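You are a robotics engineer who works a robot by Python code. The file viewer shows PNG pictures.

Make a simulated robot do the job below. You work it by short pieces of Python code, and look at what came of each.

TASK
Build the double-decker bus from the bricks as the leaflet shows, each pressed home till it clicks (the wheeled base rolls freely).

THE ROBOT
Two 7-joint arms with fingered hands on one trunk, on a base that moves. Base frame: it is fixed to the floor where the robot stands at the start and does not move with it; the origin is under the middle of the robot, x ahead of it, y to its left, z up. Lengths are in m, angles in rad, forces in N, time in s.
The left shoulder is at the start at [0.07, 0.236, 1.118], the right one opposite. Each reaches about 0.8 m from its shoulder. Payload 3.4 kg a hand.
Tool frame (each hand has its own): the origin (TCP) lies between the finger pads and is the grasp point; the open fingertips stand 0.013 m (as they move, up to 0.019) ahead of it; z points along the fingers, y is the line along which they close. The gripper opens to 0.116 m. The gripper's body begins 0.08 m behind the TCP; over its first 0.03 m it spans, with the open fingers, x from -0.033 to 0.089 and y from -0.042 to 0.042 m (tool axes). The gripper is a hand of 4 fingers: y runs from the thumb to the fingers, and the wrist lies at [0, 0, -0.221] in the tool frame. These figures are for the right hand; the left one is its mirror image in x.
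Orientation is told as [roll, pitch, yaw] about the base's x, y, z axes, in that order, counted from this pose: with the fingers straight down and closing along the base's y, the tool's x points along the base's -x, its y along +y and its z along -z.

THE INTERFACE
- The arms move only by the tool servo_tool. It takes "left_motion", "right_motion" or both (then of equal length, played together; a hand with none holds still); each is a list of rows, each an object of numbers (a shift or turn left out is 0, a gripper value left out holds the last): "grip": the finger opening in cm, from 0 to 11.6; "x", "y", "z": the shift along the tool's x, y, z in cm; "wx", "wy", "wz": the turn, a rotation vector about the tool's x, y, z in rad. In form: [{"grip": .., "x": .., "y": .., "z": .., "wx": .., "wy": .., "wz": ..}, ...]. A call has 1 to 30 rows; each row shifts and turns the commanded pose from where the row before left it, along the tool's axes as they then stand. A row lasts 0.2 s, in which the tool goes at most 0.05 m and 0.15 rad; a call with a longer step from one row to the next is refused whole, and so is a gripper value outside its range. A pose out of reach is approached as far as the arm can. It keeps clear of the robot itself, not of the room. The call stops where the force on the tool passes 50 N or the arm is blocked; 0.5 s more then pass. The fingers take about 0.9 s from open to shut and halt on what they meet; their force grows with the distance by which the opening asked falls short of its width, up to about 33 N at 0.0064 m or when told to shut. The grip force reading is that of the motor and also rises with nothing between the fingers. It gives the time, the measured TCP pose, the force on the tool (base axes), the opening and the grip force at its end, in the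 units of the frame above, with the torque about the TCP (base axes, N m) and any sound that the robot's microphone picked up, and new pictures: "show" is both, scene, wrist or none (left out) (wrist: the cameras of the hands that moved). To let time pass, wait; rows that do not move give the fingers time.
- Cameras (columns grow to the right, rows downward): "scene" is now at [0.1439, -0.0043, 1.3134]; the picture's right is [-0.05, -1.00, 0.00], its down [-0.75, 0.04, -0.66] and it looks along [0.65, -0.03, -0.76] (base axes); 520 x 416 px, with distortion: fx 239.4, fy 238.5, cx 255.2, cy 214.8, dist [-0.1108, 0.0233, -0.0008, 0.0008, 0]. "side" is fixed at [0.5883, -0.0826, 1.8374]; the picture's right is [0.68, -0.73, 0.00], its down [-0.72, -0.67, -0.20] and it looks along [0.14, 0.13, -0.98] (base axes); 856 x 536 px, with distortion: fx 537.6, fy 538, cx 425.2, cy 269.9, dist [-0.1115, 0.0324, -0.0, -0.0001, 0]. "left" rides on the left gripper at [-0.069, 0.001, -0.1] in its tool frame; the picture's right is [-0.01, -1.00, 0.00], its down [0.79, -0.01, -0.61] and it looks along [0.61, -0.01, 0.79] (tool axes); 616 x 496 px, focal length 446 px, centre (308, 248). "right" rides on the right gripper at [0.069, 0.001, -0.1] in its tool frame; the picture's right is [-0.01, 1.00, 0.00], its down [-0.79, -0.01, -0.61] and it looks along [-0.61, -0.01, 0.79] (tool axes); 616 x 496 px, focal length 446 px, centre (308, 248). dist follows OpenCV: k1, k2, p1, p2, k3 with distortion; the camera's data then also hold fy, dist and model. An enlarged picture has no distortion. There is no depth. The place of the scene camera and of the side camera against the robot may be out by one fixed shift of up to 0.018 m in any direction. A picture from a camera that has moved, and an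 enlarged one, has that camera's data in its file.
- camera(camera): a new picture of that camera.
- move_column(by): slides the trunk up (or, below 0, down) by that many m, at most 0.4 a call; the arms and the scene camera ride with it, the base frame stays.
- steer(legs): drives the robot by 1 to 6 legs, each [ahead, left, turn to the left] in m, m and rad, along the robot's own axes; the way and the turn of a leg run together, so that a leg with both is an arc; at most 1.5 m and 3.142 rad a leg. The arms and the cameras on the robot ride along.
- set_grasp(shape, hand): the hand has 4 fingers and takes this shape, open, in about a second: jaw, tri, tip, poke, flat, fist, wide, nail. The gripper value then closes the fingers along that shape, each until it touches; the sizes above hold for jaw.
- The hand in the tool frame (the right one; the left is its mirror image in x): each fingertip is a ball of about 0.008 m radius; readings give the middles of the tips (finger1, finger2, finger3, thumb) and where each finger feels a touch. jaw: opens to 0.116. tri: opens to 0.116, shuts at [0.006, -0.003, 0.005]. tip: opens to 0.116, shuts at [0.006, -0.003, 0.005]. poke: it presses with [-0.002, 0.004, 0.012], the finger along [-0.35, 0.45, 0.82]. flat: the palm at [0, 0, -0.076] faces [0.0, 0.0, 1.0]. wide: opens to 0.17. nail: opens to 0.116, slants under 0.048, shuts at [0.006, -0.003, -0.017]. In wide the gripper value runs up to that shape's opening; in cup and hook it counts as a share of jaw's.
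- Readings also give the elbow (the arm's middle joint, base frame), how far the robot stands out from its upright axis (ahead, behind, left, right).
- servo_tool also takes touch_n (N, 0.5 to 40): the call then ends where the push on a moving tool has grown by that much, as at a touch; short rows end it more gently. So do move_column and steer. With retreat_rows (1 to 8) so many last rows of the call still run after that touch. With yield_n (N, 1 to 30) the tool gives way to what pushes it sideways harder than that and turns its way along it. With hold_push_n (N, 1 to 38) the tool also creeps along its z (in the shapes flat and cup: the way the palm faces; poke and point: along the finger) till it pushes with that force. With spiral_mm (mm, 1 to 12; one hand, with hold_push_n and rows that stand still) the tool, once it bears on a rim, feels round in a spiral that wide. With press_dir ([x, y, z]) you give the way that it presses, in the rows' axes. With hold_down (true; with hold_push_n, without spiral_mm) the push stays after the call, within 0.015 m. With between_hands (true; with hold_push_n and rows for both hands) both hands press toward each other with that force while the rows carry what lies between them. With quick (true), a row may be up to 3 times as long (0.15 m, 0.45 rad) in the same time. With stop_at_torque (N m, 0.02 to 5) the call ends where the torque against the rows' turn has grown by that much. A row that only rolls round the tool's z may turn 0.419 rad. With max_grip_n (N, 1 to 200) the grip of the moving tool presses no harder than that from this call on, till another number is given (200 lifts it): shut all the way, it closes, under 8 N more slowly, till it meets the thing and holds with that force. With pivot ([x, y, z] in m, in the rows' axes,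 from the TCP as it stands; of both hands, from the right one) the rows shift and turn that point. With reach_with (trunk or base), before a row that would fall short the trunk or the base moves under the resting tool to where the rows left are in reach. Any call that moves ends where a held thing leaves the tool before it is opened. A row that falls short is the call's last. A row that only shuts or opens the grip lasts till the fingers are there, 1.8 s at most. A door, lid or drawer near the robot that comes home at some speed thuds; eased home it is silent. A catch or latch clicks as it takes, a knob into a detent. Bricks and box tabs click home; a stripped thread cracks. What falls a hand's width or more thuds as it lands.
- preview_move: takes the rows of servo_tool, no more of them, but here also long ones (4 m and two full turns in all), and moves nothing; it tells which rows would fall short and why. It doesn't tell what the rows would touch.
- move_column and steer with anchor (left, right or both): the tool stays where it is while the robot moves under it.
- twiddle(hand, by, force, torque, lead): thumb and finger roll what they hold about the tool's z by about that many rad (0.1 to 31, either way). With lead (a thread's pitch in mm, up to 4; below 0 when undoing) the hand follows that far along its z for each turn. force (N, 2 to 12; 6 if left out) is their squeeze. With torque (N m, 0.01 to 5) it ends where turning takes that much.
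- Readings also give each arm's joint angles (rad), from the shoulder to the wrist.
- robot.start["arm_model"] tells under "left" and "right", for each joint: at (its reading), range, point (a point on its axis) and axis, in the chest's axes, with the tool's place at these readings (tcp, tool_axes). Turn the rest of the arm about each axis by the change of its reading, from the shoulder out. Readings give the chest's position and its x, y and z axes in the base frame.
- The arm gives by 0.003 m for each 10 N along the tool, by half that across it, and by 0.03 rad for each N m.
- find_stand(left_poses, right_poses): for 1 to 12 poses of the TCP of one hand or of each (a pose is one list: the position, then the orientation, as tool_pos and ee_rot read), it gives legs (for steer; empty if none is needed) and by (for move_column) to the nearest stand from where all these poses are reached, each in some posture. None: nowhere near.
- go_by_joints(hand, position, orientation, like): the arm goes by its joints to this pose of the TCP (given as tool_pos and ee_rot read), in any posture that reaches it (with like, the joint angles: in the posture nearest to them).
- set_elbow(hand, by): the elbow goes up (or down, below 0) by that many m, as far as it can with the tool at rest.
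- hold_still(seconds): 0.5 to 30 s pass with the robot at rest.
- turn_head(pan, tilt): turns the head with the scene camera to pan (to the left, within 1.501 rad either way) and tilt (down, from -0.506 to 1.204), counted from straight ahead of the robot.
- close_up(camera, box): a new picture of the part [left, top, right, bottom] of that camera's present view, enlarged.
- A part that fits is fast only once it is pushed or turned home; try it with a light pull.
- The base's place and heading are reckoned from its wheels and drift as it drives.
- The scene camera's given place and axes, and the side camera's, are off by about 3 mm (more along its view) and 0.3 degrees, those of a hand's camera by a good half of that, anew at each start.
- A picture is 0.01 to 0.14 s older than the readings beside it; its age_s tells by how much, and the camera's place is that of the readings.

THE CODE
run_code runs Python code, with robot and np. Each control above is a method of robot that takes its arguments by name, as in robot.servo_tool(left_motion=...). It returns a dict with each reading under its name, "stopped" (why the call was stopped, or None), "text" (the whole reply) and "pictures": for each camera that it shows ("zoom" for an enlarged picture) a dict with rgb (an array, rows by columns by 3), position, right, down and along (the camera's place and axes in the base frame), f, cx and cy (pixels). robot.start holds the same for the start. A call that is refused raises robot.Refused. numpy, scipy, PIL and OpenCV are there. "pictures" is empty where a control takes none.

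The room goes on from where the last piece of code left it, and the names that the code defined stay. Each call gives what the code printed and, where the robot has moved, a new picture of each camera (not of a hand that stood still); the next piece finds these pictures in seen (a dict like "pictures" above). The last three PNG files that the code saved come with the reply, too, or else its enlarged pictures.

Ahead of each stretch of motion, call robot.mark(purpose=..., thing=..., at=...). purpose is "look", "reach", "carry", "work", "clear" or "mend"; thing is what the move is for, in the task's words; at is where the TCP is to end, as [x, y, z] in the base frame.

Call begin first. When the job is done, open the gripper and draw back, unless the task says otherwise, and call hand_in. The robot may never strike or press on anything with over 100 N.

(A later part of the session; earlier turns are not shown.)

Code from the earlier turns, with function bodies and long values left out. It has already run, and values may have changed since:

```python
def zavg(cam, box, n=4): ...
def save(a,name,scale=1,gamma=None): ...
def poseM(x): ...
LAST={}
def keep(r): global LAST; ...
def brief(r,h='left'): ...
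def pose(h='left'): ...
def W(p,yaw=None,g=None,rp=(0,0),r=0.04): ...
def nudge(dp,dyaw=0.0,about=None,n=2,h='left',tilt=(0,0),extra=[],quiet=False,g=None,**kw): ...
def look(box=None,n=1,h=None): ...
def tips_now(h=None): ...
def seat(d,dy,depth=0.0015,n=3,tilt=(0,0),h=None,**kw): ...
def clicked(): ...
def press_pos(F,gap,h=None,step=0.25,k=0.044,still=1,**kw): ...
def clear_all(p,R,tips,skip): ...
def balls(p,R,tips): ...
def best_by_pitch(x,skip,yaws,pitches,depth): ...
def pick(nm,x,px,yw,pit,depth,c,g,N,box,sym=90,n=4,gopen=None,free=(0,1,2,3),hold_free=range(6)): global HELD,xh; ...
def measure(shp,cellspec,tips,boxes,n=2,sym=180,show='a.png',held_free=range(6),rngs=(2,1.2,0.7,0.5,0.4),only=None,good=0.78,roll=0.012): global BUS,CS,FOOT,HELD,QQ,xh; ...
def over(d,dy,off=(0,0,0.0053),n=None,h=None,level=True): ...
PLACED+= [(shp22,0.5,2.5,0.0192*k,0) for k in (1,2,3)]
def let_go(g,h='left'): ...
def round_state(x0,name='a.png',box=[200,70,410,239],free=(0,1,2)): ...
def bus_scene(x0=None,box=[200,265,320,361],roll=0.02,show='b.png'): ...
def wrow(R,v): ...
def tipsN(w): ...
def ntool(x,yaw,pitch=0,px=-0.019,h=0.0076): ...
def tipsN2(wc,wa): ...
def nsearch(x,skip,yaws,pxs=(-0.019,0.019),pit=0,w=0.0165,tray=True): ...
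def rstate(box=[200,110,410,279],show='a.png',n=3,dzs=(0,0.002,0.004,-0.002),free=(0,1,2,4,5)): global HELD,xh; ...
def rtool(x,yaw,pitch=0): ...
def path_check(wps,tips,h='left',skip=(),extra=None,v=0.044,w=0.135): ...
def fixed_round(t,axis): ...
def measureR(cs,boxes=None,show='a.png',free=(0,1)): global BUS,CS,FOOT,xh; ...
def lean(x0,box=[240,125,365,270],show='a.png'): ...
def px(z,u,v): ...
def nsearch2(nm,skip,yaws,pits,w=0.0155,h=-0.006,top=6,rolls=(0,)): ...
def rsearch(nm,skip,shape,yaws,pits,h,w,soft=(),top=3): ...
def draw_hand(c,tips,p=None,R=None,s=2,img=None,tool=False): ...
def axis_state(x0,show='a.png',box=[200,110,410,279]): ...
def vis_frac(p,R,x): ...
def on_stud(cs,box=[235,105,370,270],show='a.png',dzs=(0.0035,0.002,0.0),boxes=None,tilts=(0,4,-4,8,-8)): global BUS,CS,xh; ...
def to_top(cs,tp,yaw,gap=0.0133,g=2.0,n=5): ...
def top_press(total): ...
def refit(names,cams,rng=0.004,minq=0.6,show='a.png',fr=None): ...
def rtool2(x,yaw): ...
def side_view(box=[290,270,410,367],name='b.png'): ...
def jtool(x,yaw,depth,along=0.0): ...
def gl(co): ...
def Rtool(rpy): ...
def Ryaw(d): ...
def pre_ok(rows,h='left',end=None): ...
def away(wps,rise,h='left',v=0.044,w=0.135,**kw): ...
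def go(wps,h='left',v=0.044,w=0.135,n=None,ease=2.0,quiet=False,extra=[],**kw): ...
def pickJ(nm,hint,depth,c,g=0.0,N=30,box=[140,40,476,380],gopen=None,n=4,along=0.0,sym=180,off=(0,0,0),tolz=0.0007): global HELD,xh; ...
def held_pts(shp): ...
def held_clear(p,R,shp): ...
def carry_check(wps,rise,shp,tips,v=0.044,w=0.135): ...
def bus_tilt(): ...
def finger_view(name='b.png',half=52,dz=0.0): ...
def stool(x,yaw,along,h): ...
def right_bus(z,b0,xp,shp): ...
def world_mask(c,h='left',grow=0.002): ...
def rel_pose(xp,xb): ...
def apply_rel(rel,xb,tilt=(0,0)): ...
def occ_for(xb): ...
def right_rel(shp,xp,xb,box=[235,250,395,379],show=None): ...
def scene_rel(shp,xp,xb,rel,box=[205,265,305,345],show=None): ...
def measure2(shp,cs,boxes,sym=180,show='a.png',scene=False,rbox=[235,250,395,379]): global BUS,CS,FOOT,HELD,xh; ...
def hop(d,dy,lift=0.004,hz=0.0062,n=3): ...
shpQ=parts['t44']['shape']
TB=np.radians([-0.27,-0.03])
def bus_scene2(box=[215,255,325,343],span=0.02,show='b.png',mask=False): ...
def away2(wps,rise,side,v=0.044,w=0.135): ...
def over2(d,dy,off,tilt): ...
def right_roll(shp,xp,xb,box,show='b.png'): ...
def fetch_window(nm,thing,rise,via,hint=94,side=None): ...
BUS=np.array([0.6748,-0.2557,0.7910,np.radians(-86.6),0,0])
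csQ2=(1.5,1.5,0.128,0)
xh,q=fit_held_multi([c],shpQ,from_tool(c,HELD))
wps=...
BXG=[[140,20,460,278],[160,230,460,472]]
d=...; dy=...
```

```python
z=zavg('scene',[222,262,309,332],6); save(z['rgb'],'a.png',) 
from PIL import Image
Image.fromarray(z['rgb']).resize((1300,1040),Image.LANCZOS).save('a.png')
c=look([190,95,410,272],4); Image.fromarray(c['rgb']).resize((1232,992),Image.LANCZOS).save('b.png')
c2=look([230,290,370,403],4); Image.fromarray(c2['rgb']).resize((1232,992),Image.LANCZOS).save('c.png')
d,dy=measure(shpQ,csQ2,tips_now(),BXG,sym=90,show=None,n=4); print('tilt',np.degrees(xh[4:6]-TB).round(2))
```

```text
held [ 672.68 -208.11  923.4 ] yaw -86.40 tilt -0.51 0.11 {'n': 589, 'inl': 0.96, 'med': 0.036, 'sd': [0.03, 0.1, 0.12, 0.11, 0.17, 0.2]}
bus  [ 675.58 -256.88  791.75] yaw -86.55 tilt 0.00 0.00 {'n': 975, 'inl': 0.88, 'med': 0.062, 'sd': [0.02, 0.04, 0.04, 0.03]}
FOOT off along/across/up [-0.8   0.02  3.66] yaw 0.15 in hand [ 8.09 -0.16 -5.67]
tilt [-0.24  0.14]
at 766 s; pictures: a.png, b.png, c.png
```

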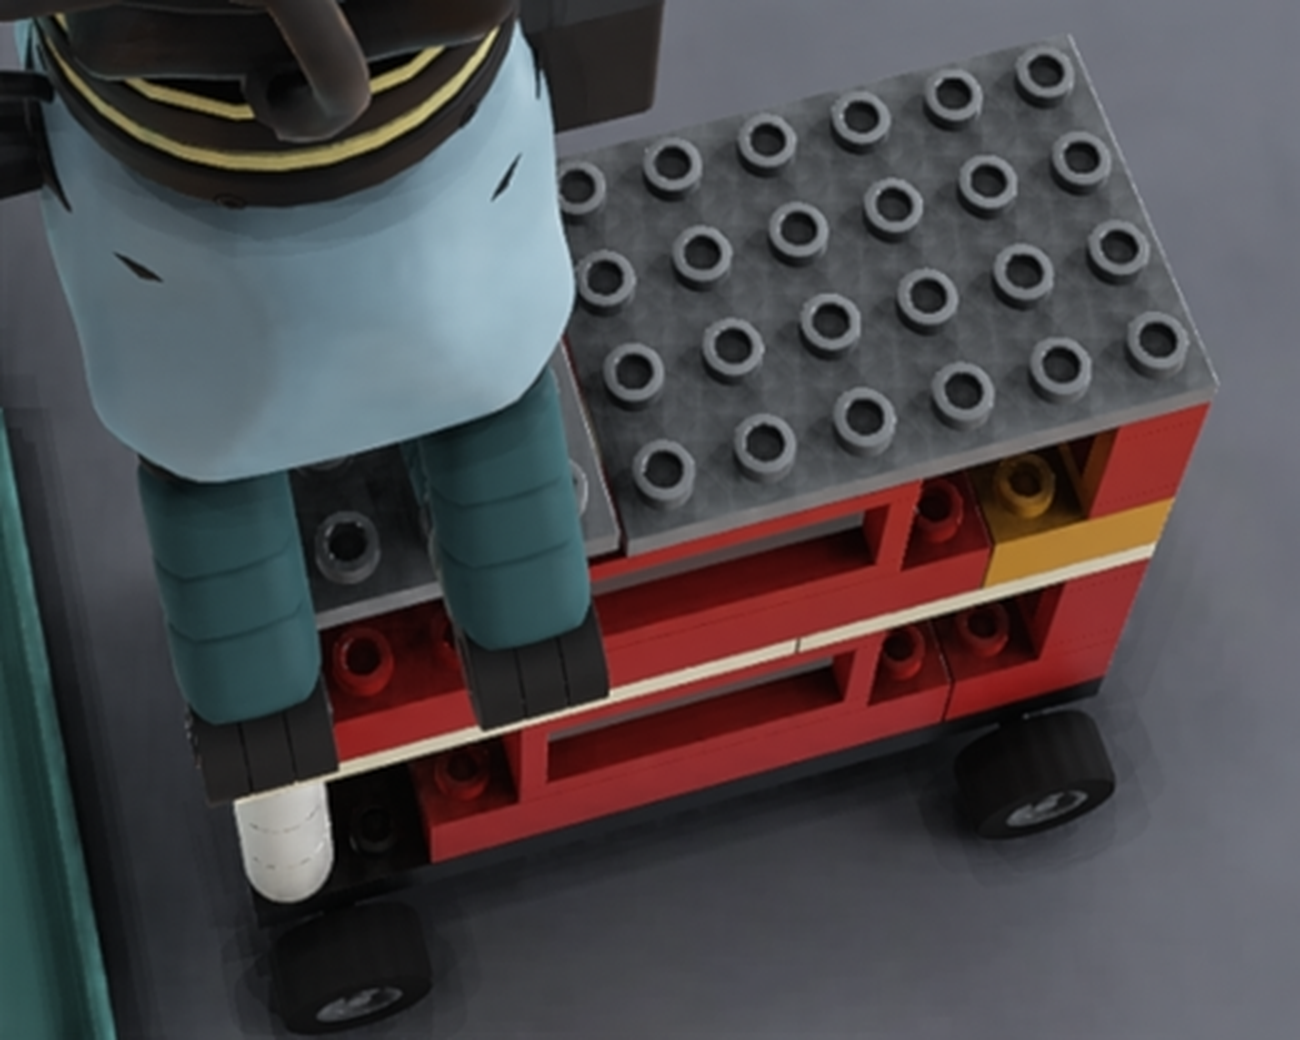

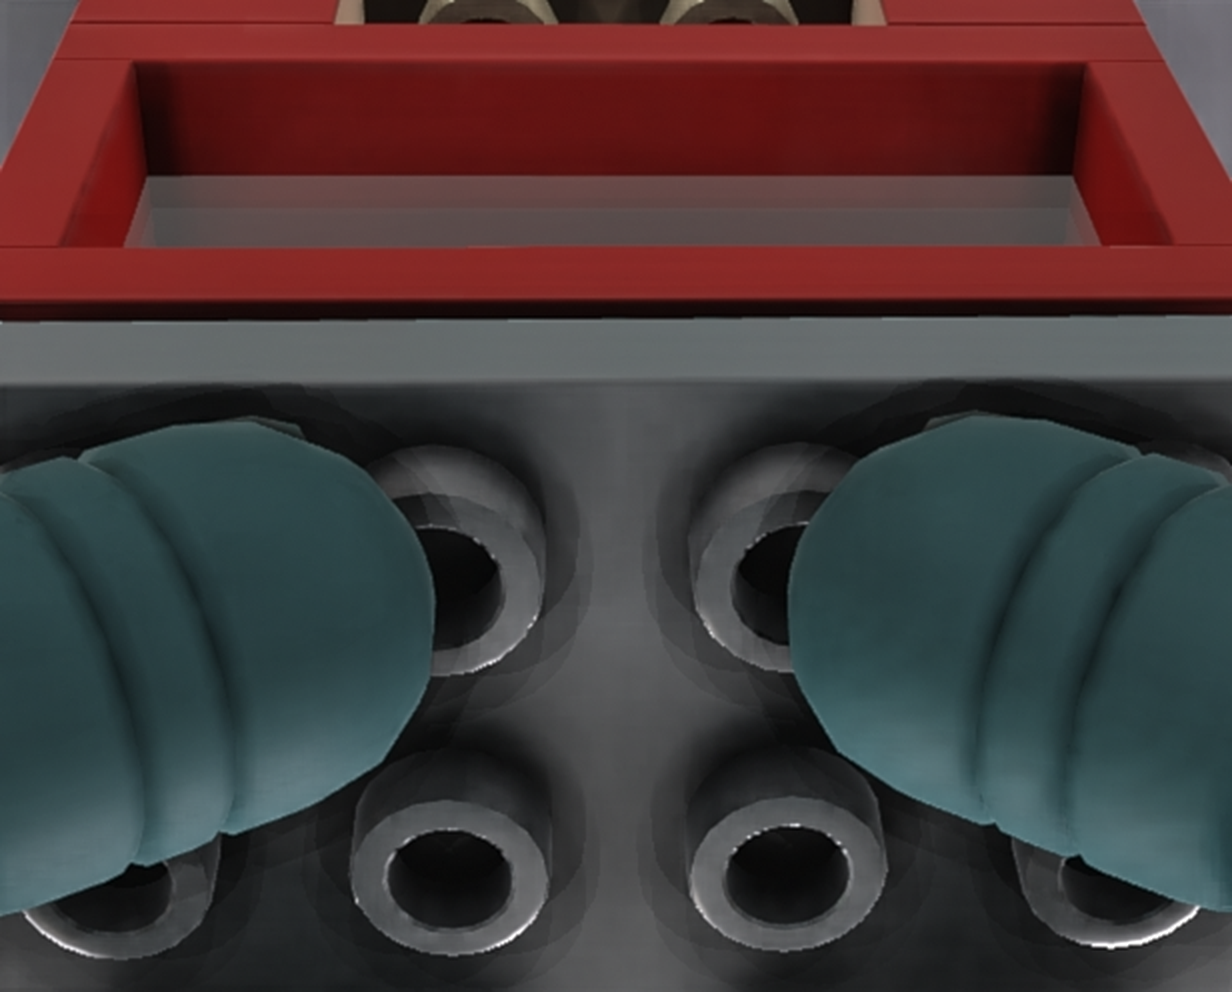

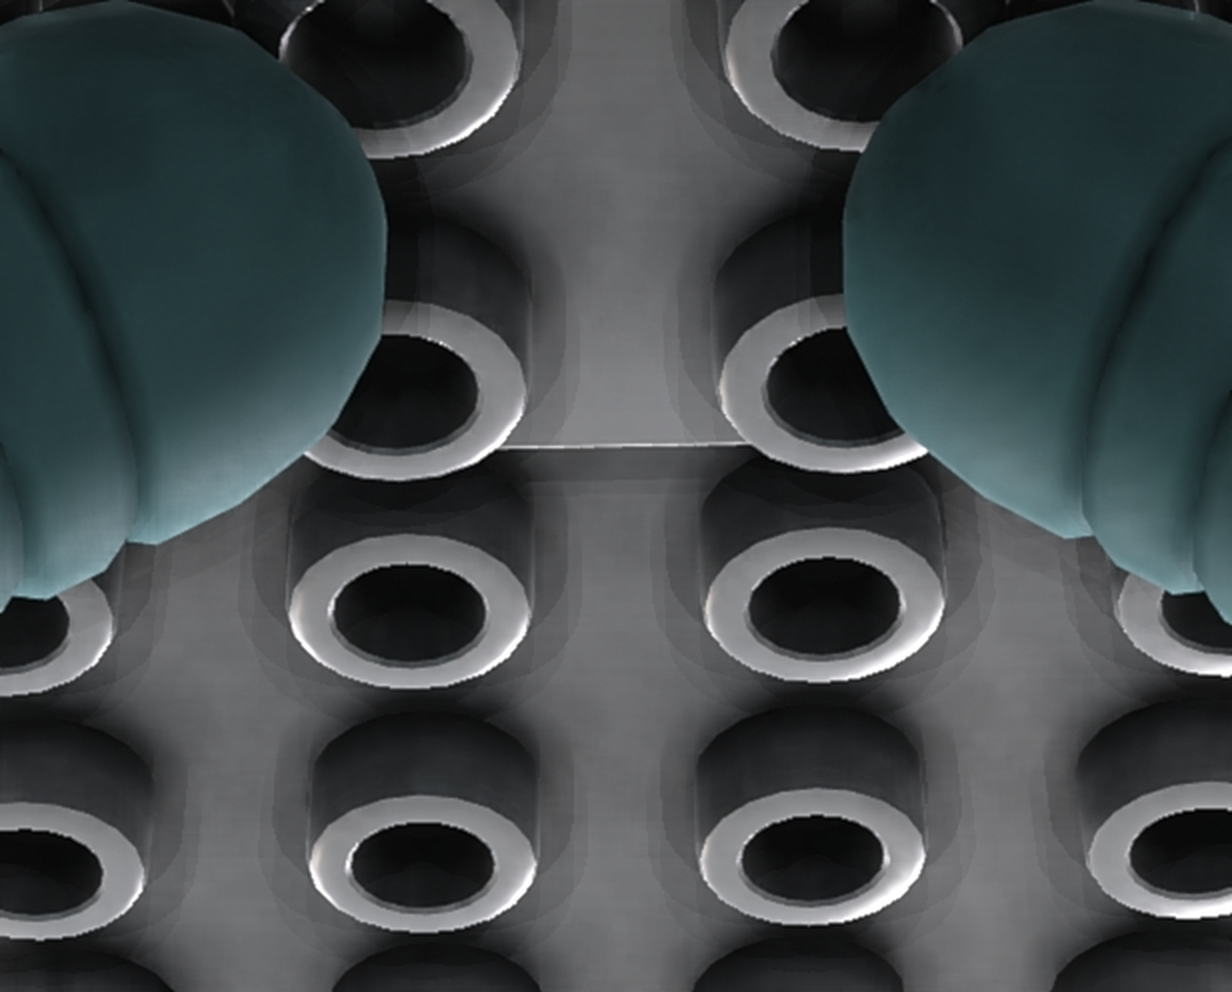

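```python
p,R=pose('left'); Rb,_=poseM(BUS)
F0=LAST['left_ft_force'][2]; dz=0.40+max(0,22-F0)*0.044; n=5
rows=[]
for k in range(n):
    v=R.T@(np.array([0,0,-dz/n])+(Rb[:,0]*0.06 if k==0 else 0)); rows.append(dict(zip('xyz',map(float,v))))
r=keep(robot.servo_tool(left_motion=rows+[dict(z=0.0)])); brief(r); print('click',clicked(),tips_now())
d,dy=measure(shpQ,csQ2,tips_now(),BXG,sym=90); print('tilt',np.degrees(xh[4:6]-TB).round(2))
```

```text
t 767.5 p [ 0.6709 -0.2002  0.9163] rpy [-1.950e+00 -6.000e-02  9.362e+01] F [1.1, 0.0, 30.2] M [0.0, 0.01, 0.0] w 0.0169 g 8.1 | None ['left_touch: [[-0.0159, 0.0142, -0.0107], [0.0171, 0.0127, -0.0117], [0.0171, -0.013, -0.011], [-0.0164, -0.0114, -0.0114]]', "left joints allow a turn about the tool's z of: [4.712, -1.396]"]
click False [[-0.0192, 0.0142, -0.019], [0.0187, 0.0152, -0.0193], [0.0194, -0.0156, -0.0198], [-0.0188, -0.015, -0.0176]]
held [ 672.23 -208.11  922.99] yaw -86.36 tilt -0.56 0.09 {'n': 590, 'inl': 0.96, 'med': 0.038, 'sd': [0.03, 0.09, 0.11, 0.11, 0.16, 0.2]}
bus  [ 675.18 -256.91  791.36] yaw -86.54 tilt 0.00 0.00 {'n': 964, 'inl': 0.88, 'med': 0.063, 'sd': [0.03, 0.04, 0.04, 0.03]}
FOOT off along/across/up [-0.82 -0.02  3.63] yaw 0.18 in hand [ 8.08 -0.08 -7.55]
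tilt [-0.29  0.12]
at 768 s; pictures: scene, left, side, a.png
```

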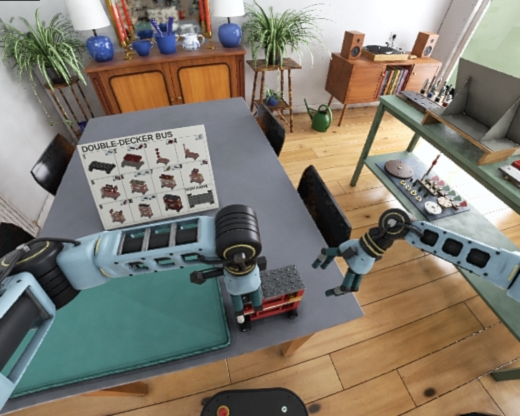

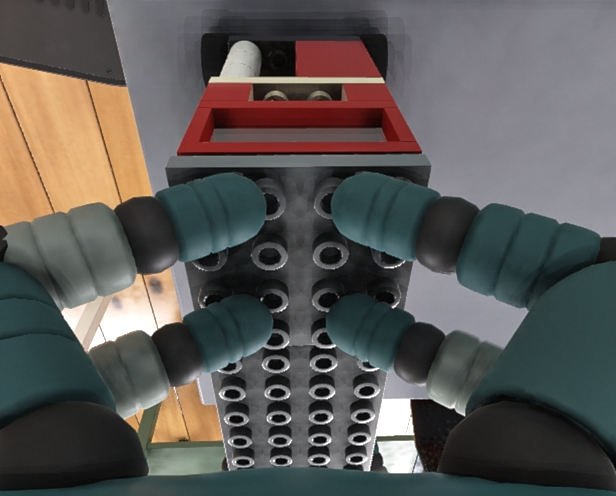

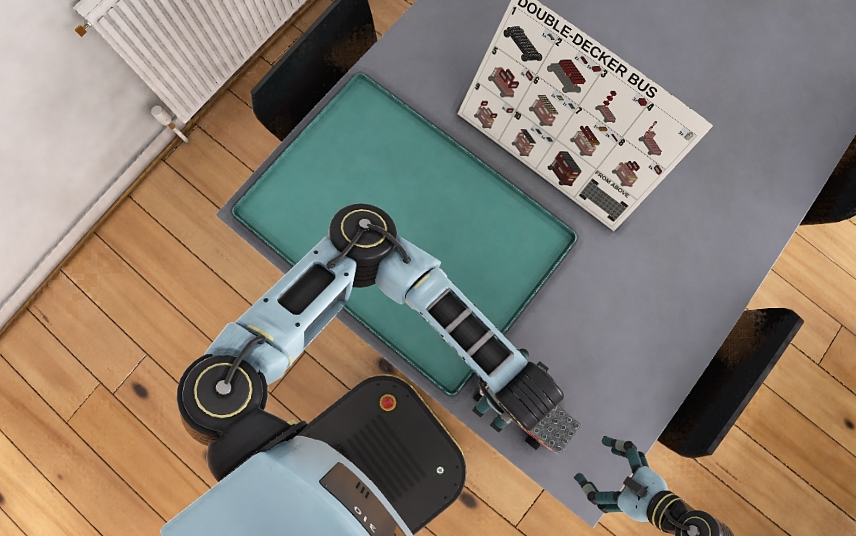

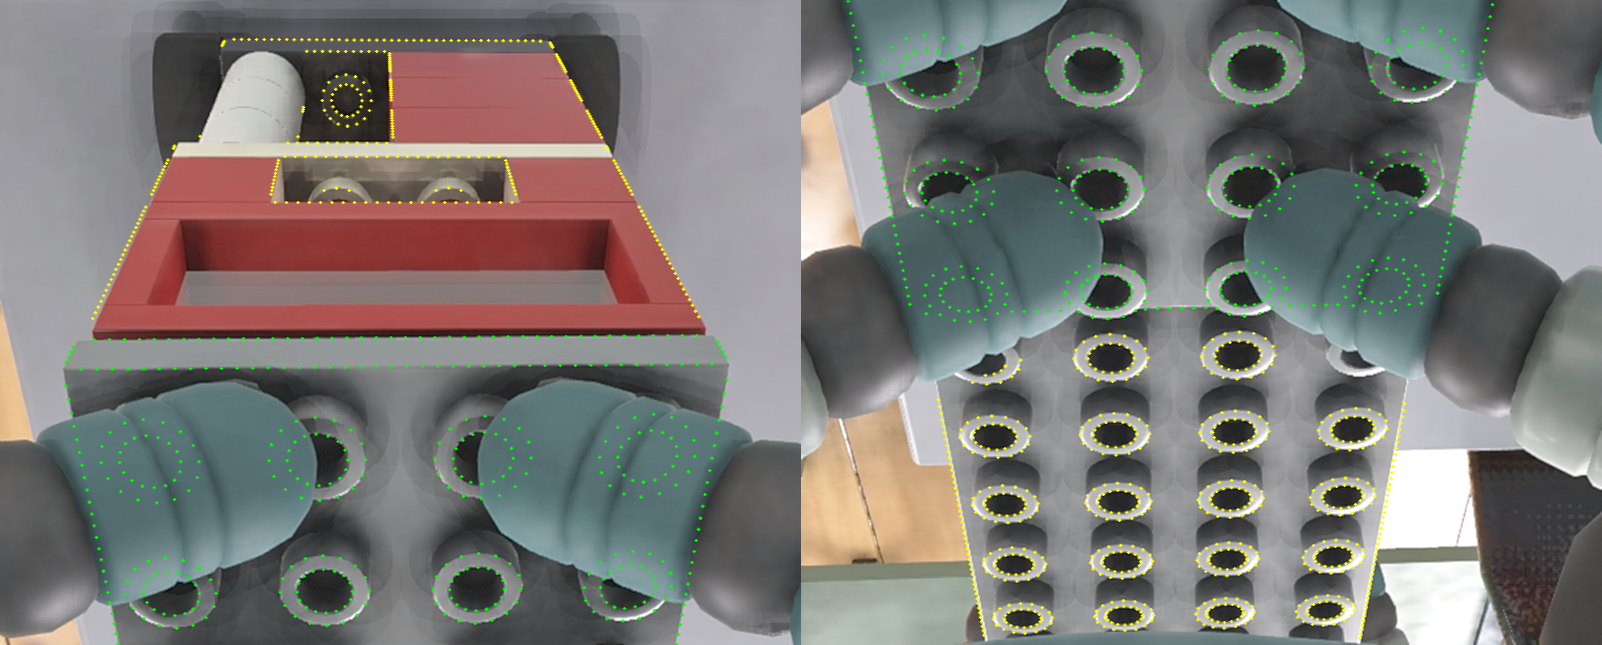

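```python
robot.mark(purpose='mend',thing='grey 4x4 roof plate',at=list(map(float,pose('left')[0]+[0,-0.001,0.003])))
p,R=pose('left'); u=R.T@[0,0,1.]
# commanded depth below first touch: seat ~0.215 cm + press
tot=dz+0.215+0.08; print(dz,tot)
r=keep(robot.servo_tool(left_motion=[dict(zip('xyz',map(float,u*tot*f))) for f in (0.4,0.35,0.25,0.0)])); brief(r); print(tips_now())
d,dy=measure(shpQ,csQ2,tips_now(),BXG,sym=90); print('tilt',np.degrees(xh[4:6]-TB).round(2))
```

```text
1.1392 1.4342000000000001
t 768.7 p [ 0.6728 -0.1993  0.9186] rpy [-1.66 -0.4  93.68] F [0.6, 0.9, 0.2] M [0.01, 0.01, 0.02] w 0.0147 g 7.3 | None ['left_touch: [[-0.0155, 0.0125, -0.0096], [0.0174, 0.0129, -0.0103], [0.0171, -0.0122, -0.0101], [-0.0156, -0.0117, -0.0096]]', "left joints allow a turn about the tool's z of: [4.712, -1.396]"]
[[-0.0192, 0.0152, -0.0182], [0.019, 0.015, -0.0187], [0.019, -0.0155, -0.0184], [-0.0188, -0.015, -0.0176]]
held [ 672.63 -208.    924.9 ] yaw -86.33 tilt -0.07 -0.79 {'n': 588, 'inl': 0.96, 'med': 0.04, 'sd': [0.03, 0.09, 0.12, 0.11, 0.17, 0.21]}
bus  [ 675.5  -256.87  791.81] yaw -86.52 tilt 0.00 0.00 {'n': 969, 'inl': 0.89, 'med': 0.066, 'sd': [0.02, 0.04, 0.04, 0.03]}
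FOOT off along/across/up [-0.94  0.19  5.08] yaw 0.19 in hand [ 8.09  0.17 -6.21]
tilt [ 0.2  -0.76]
at 769 s; pictures: scene, side, a.png
```

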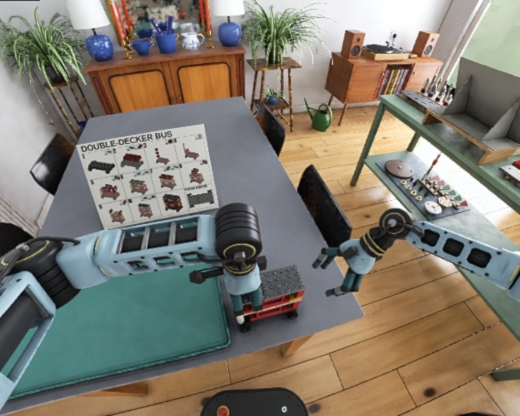

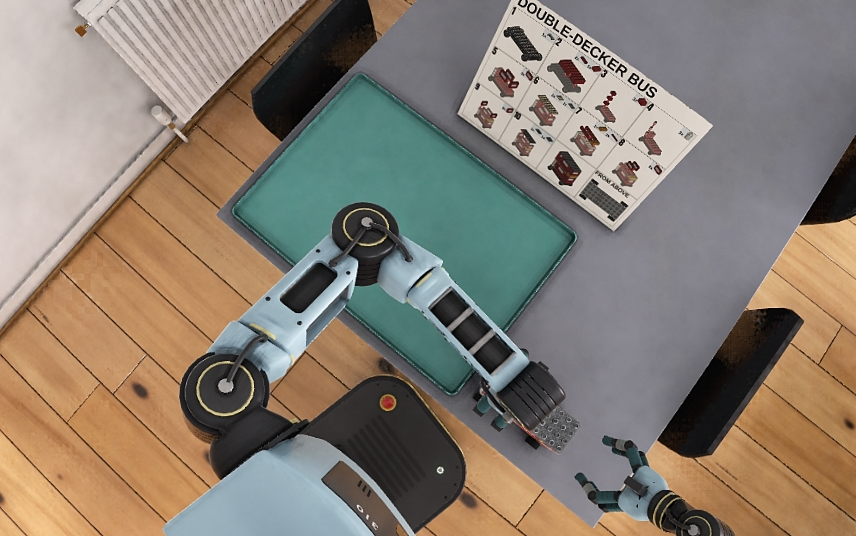

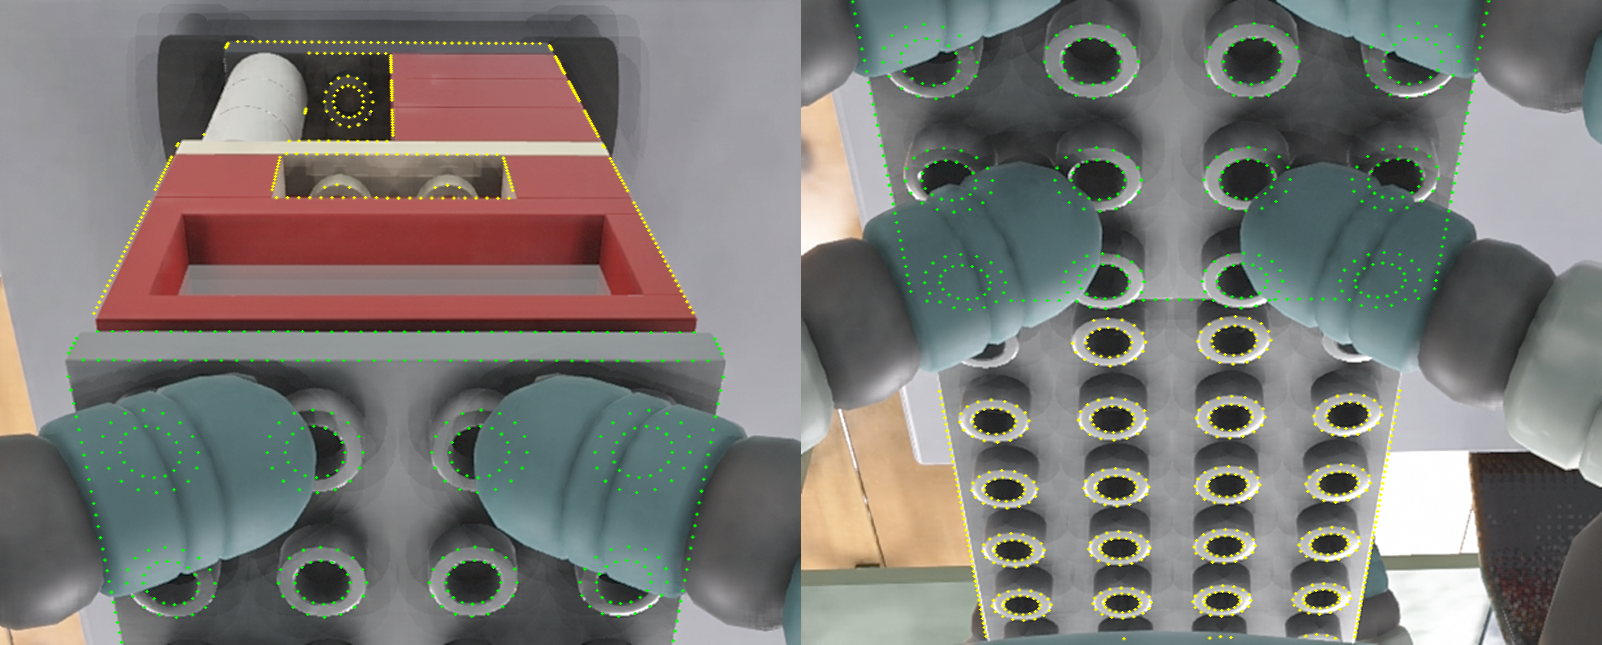

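```python
Rb,_=poseM(BUS)
nudge(Rb@np.array([0.0014,-0.00015,-0.0005]),-0.15,about=FOOT,n=2,tilt=(-0.1,0.5))
d,dy=measure(shpQ,csQ2,tips_now(),BXG,sym=90); print('tilt',np.degrees(xh[4:6]-TB).round(2))
if -0.00045<d[0]<0.0003 and abs(d[1])<0.0006 and abs(dy)<0.6:
    robot.mark(purpose='work',thing='press the grey 4x4 roof plate home',at=list(map(float,pose('left')[0]-[0,0,d[2]])))
    seat(d,dy,depth=0.0015); print(clicked(),tips_now())
    d,dy=measure(shpQ,csQ2,tips_now(),BXG,sym=90); print('tilt',np.degrees(xh[4:6]-TB).round(2))
```

```text
t 769.3 p [ 0.6713 -0.2006  0.9183] rpy [-0.86 -0.34 93.56] F [0.2, -0.5, 0.0] M [0.01, 0.01, 0.02] w 0.0147 g 8.2 | None ['left_touch: [[-0.0161, 0.0131, -0.011], [0.0172, 0.0122, -0.0096], [0.0167, -0.0123, -0.0103], [-0.0155, -0.0121, -0.0087]]', "left joints allow a turn about the tool's z of: [4.712, -1.396]"]
held [ 672.57 -209.19  924.5 ] yaw -86.29 tilt -0.29 -0.13 {'n': 588, 'inl': 0.96, 'med': 0.039, 'sd': [0.03, 0.1, 0.12, 0.11, 0.17, 0.2]}
bus  [ 675.45 -256.98  791.85] yaw -86.46 tilt 0.00 0.00 {'n': 1004, 'inl': 0.88, 'med': 0.068, 'sd': [0.02, 0.05, 0.04, 0.03]}
FOOT off along/across/up [0.16 0.09 4.64] yaw 0.17 in hand [ 8.1   0.19 -6.19]
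tilt [-0.02 -0.1 ]
t 770.4 p [ 0.6719 -0.202   0.9175] rpy [-0.8  -0.11 93.51] F [1.0, -0.5, 4.2] M [-0.01, 0.0, -0.04] w 0.0147 g 7.8 | None ['left_touch: [[-0.0151, 0.0135, -0.0094], [0.017, 0.0127, -0.0102], [0.0169, -0.0124, -0.0103], [-0.0155, -0.0122, -0.0088]]', "left joints allow a turn about the tool's z of: [4.712, -1.396]"]
False [[-0.0192, 0.0152, -0.0182], [0.0186, 0.0165, -0.0175], [0.019, -0.0155, -0.0184], [-0.0188, -0.015, -0.0176]]
held [ 672.43 -209.57  921.81] yaw -86.59 tilt -0.45 -0.10 {'n': 594, 'inl': 0.97, 'med': 0.039, 'sd': [0.03, 0.1, 0.12, 0.11, 0.16, 0.21]}
bus  [ 675.2  -257.26  790.56] yaw -86.40 tilt 0.00 0.00 {'n': 983, 'inl': 0.91, 'med': 0.056, 'sd': [0.02, 0.04, 0.04, 0.03]}
FOOT off along/across/up [0.28 0.25 3.25] yaw -0.19 in hand [ 8.1   0.17 -6.18]
tilt [-0.18 -0.07]
at 770 s; pictures: scene, side, a.png
```

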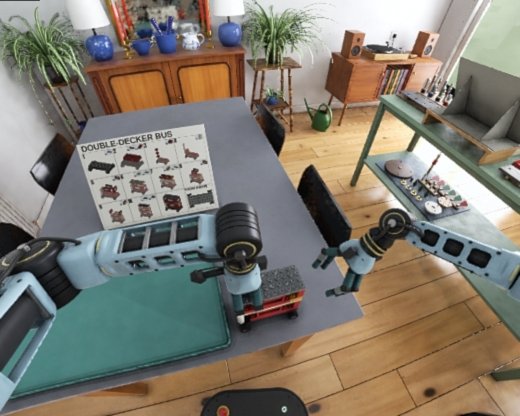

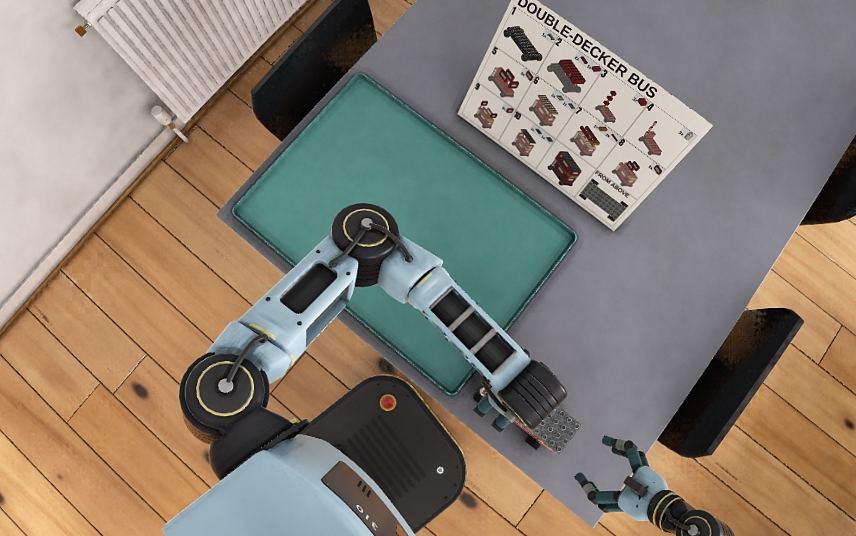

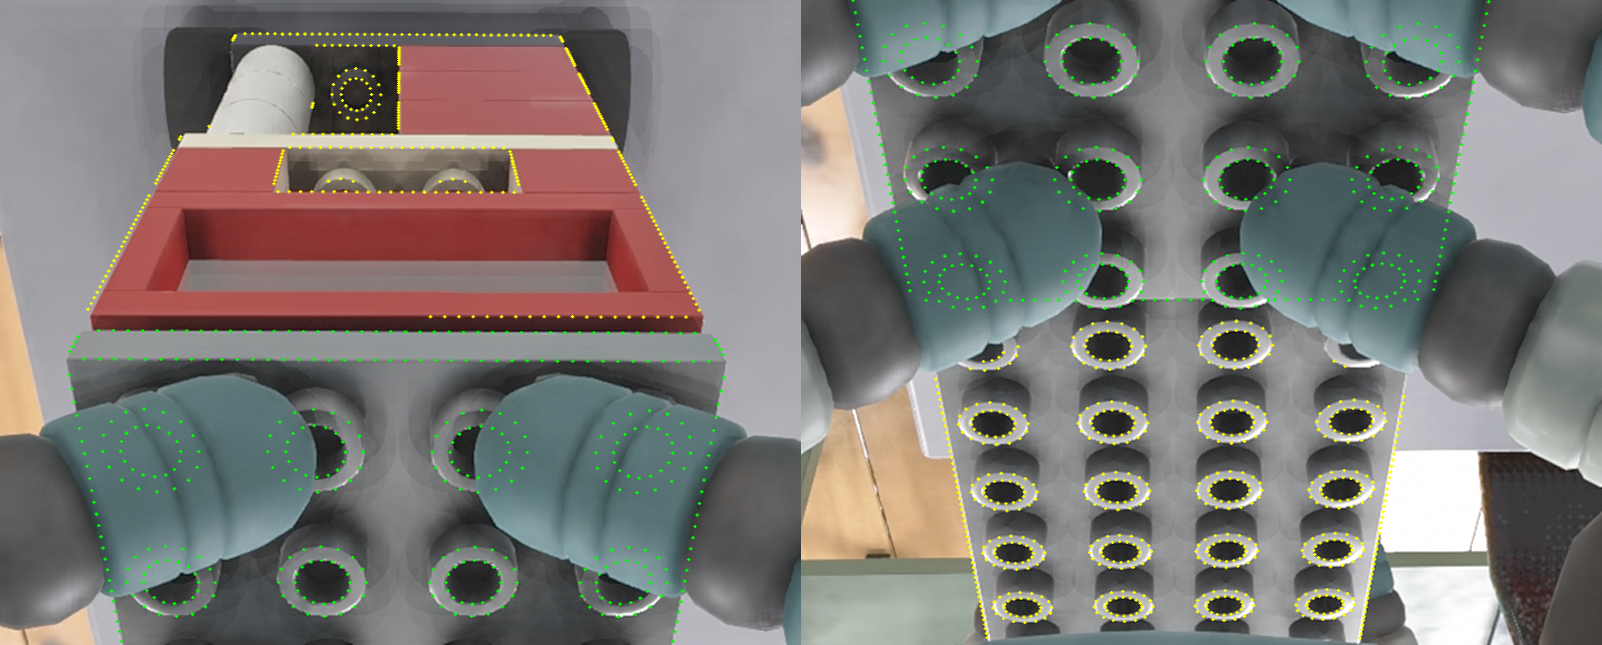

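```python
ck=press_pos(21,0.0038); print('click',ck,tips_now())
d,dy=measure(shpQ,csQ2,tips_now(),BXG,sym=90); print('tilt',np.degrees(xh[4:6]-TB).round(2))
```

```text
t 771.7 p [ 0.6719 -0.2016  0.9126] rpy [-9.700e-01 -6.000e-02  9.351e+01] F [1.0, 0.1, 20.8] M [-0.02, 0.01, -0.02] w 0.0157 g 7.6 | None ['left_touch: [[-0.0155, 0.0135, -0.01], [0.0167, 0.0128, -0.011], [0.0172, -0.0123, -0.01], [-0.0161, -0.0123, -0.0098]]', "left joints allow a turn about the tool's z of: [4.712, -1.571]", 'heard: click']
click True [[-0.0192, 0.0152, -0.0182], [0.0191, 0.0165, -0.0189], [0.019, -0.0155, -0.0184], [-0.0188, -0.015, -0.0176]]
held [ 672.71 -210.51  918.78] yaw -86.58 tilt -0.49 0.07 {'n': 556, 'inl': 0.96, 'med': 0.037, 'sd': [0.03, 0.1, 0.12, 0.11, 0.16, 0.19]}
bus  [ 675.49 -258.16  791.32] yaw -86.39 tilt 0.00 0.00 {'n': 937, 'inl': 0.9, 'med': 0.06, 'sd': [0.02, 0.04, 0.04, 0.03]}
FOOT off along/across/up [ 0.32  0.21 -0.54] yaw -0.19 in hand [ 8.15  0.14 -6.8 ]
tilt [-0.22  0.1 ]
at 772 s; pictures: scene, left, side, a.png
```

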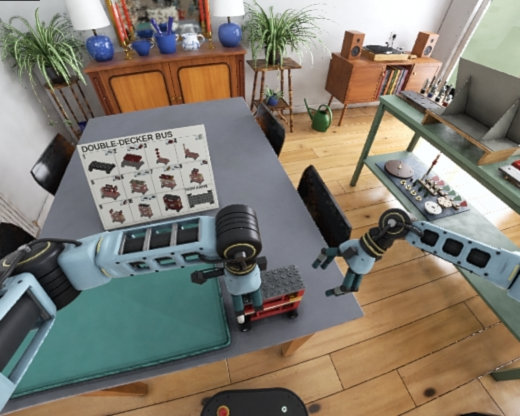

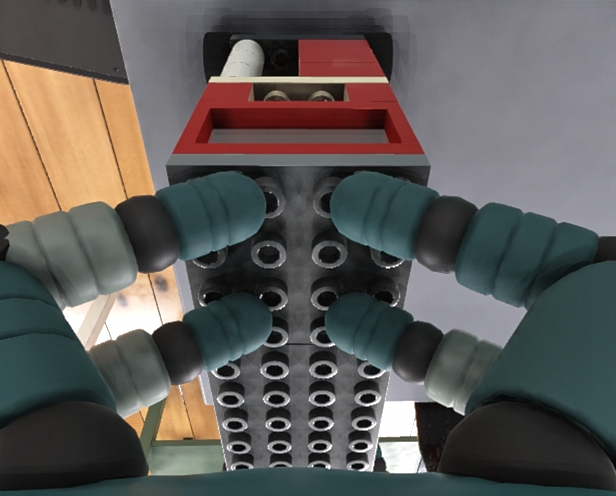

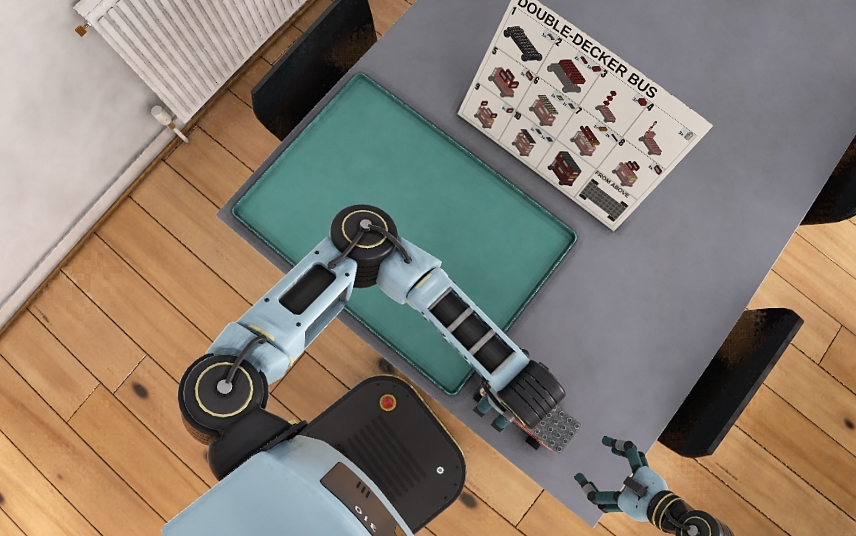

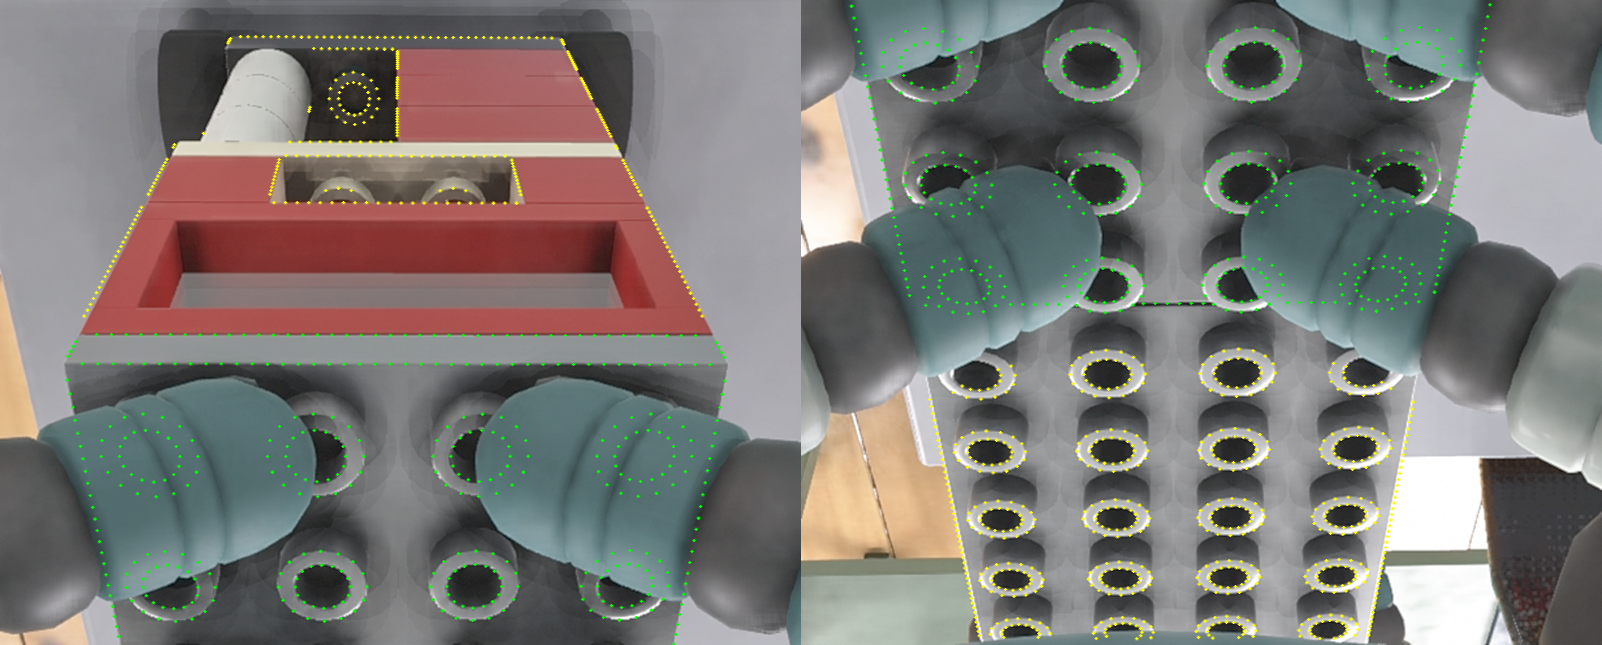

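```python
PLACED.append((shpQ,)+csQ2)
robot.mark(purpose='clear',thing='finished bus',at=[0.65,0.02,1.0])
let_go(1.9)
```

```text
t 773.0 p [ 0.6714 -0.2007  0.9124] rpy [-0.86 -0.23 93.62] F [0.3, -0.7, 1.2] M [0.02, -0.02, 0.01] w 0.018 g 0.0 | None ['left_mean force: [-0.1, -0.14, 0.68]', "left joints allow a turn about the tool's z of: [4.712, -1.396]"]
   rows 4 tips [[-0.0189, 0.0167, -0.0184], [0.0189, 0.0167, -0.0179], [0.0195, -0.0162, -0.0181], [-0.0186, -0.0171, -0.0175]] touch None
at 773 s; pictures: scene, side
```

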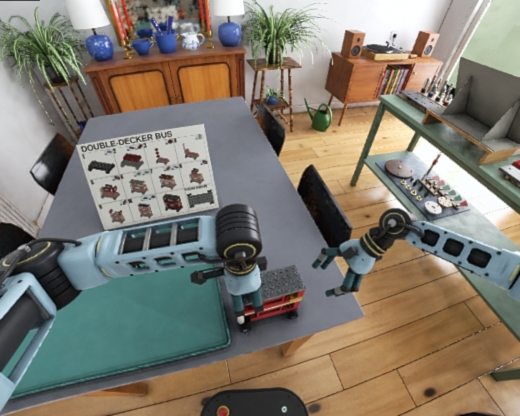

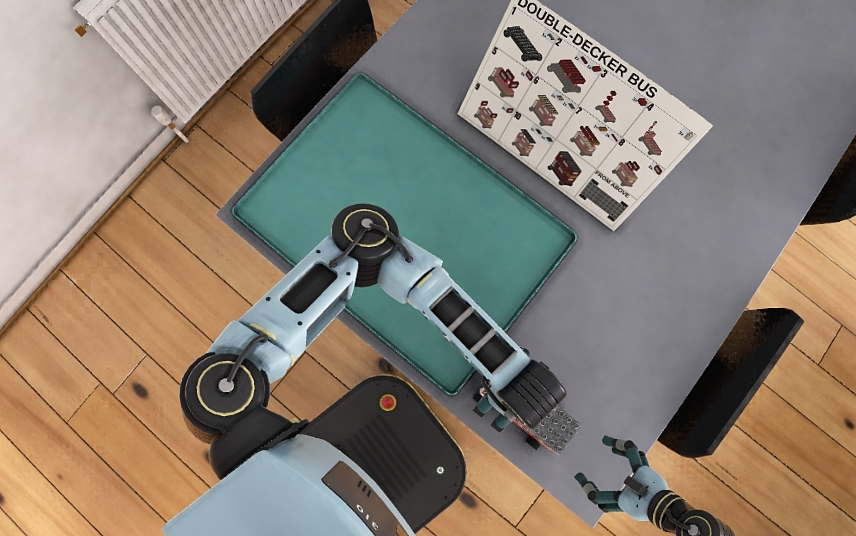

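```python
away([W([0.668,-0.14,0.965],yaw=93.6,g=2.6,r=0.03),W([0.655,-0.02,0.965],yaw=93.6,g=8.0)],0.025)
z=zavg('scene',[220,250,320,330],8); Image.fromarray(z['rgb']).resize((1300,1040),Image.LANCZOS).save('a.png')
z=zavg('right',[200,255,420,496],4); Image.fromarray(np.ascontiguousarray(z['rgb'][::-1,::-1])).resize((1232,992),Image.LANCZOS).save('b.png')
z=zavg('left',[215,225,395,400],4); Image.fromarray(np.ascontiguousarray(z['rgb'][::-1,::-1])).resize((1232,992),Image.LANCZOS).save('c.png')
```

```text
t 775.8 p [ 0.6548 -0.0191  0.9665] rpy [-0.17 -0.11 93.51] F [0.3, 0.0, 0.0] M [0.01, -0.02, 0.0] w 0.079 g 0.1 | None ["left joints allow a turn about the tool's z of: [4.363, -1.571]"]
   err mm [-0.2  0.9  1.5] rows 11
at 776 s; pictures: scene, left, side, a.png, b.png, c.png
```

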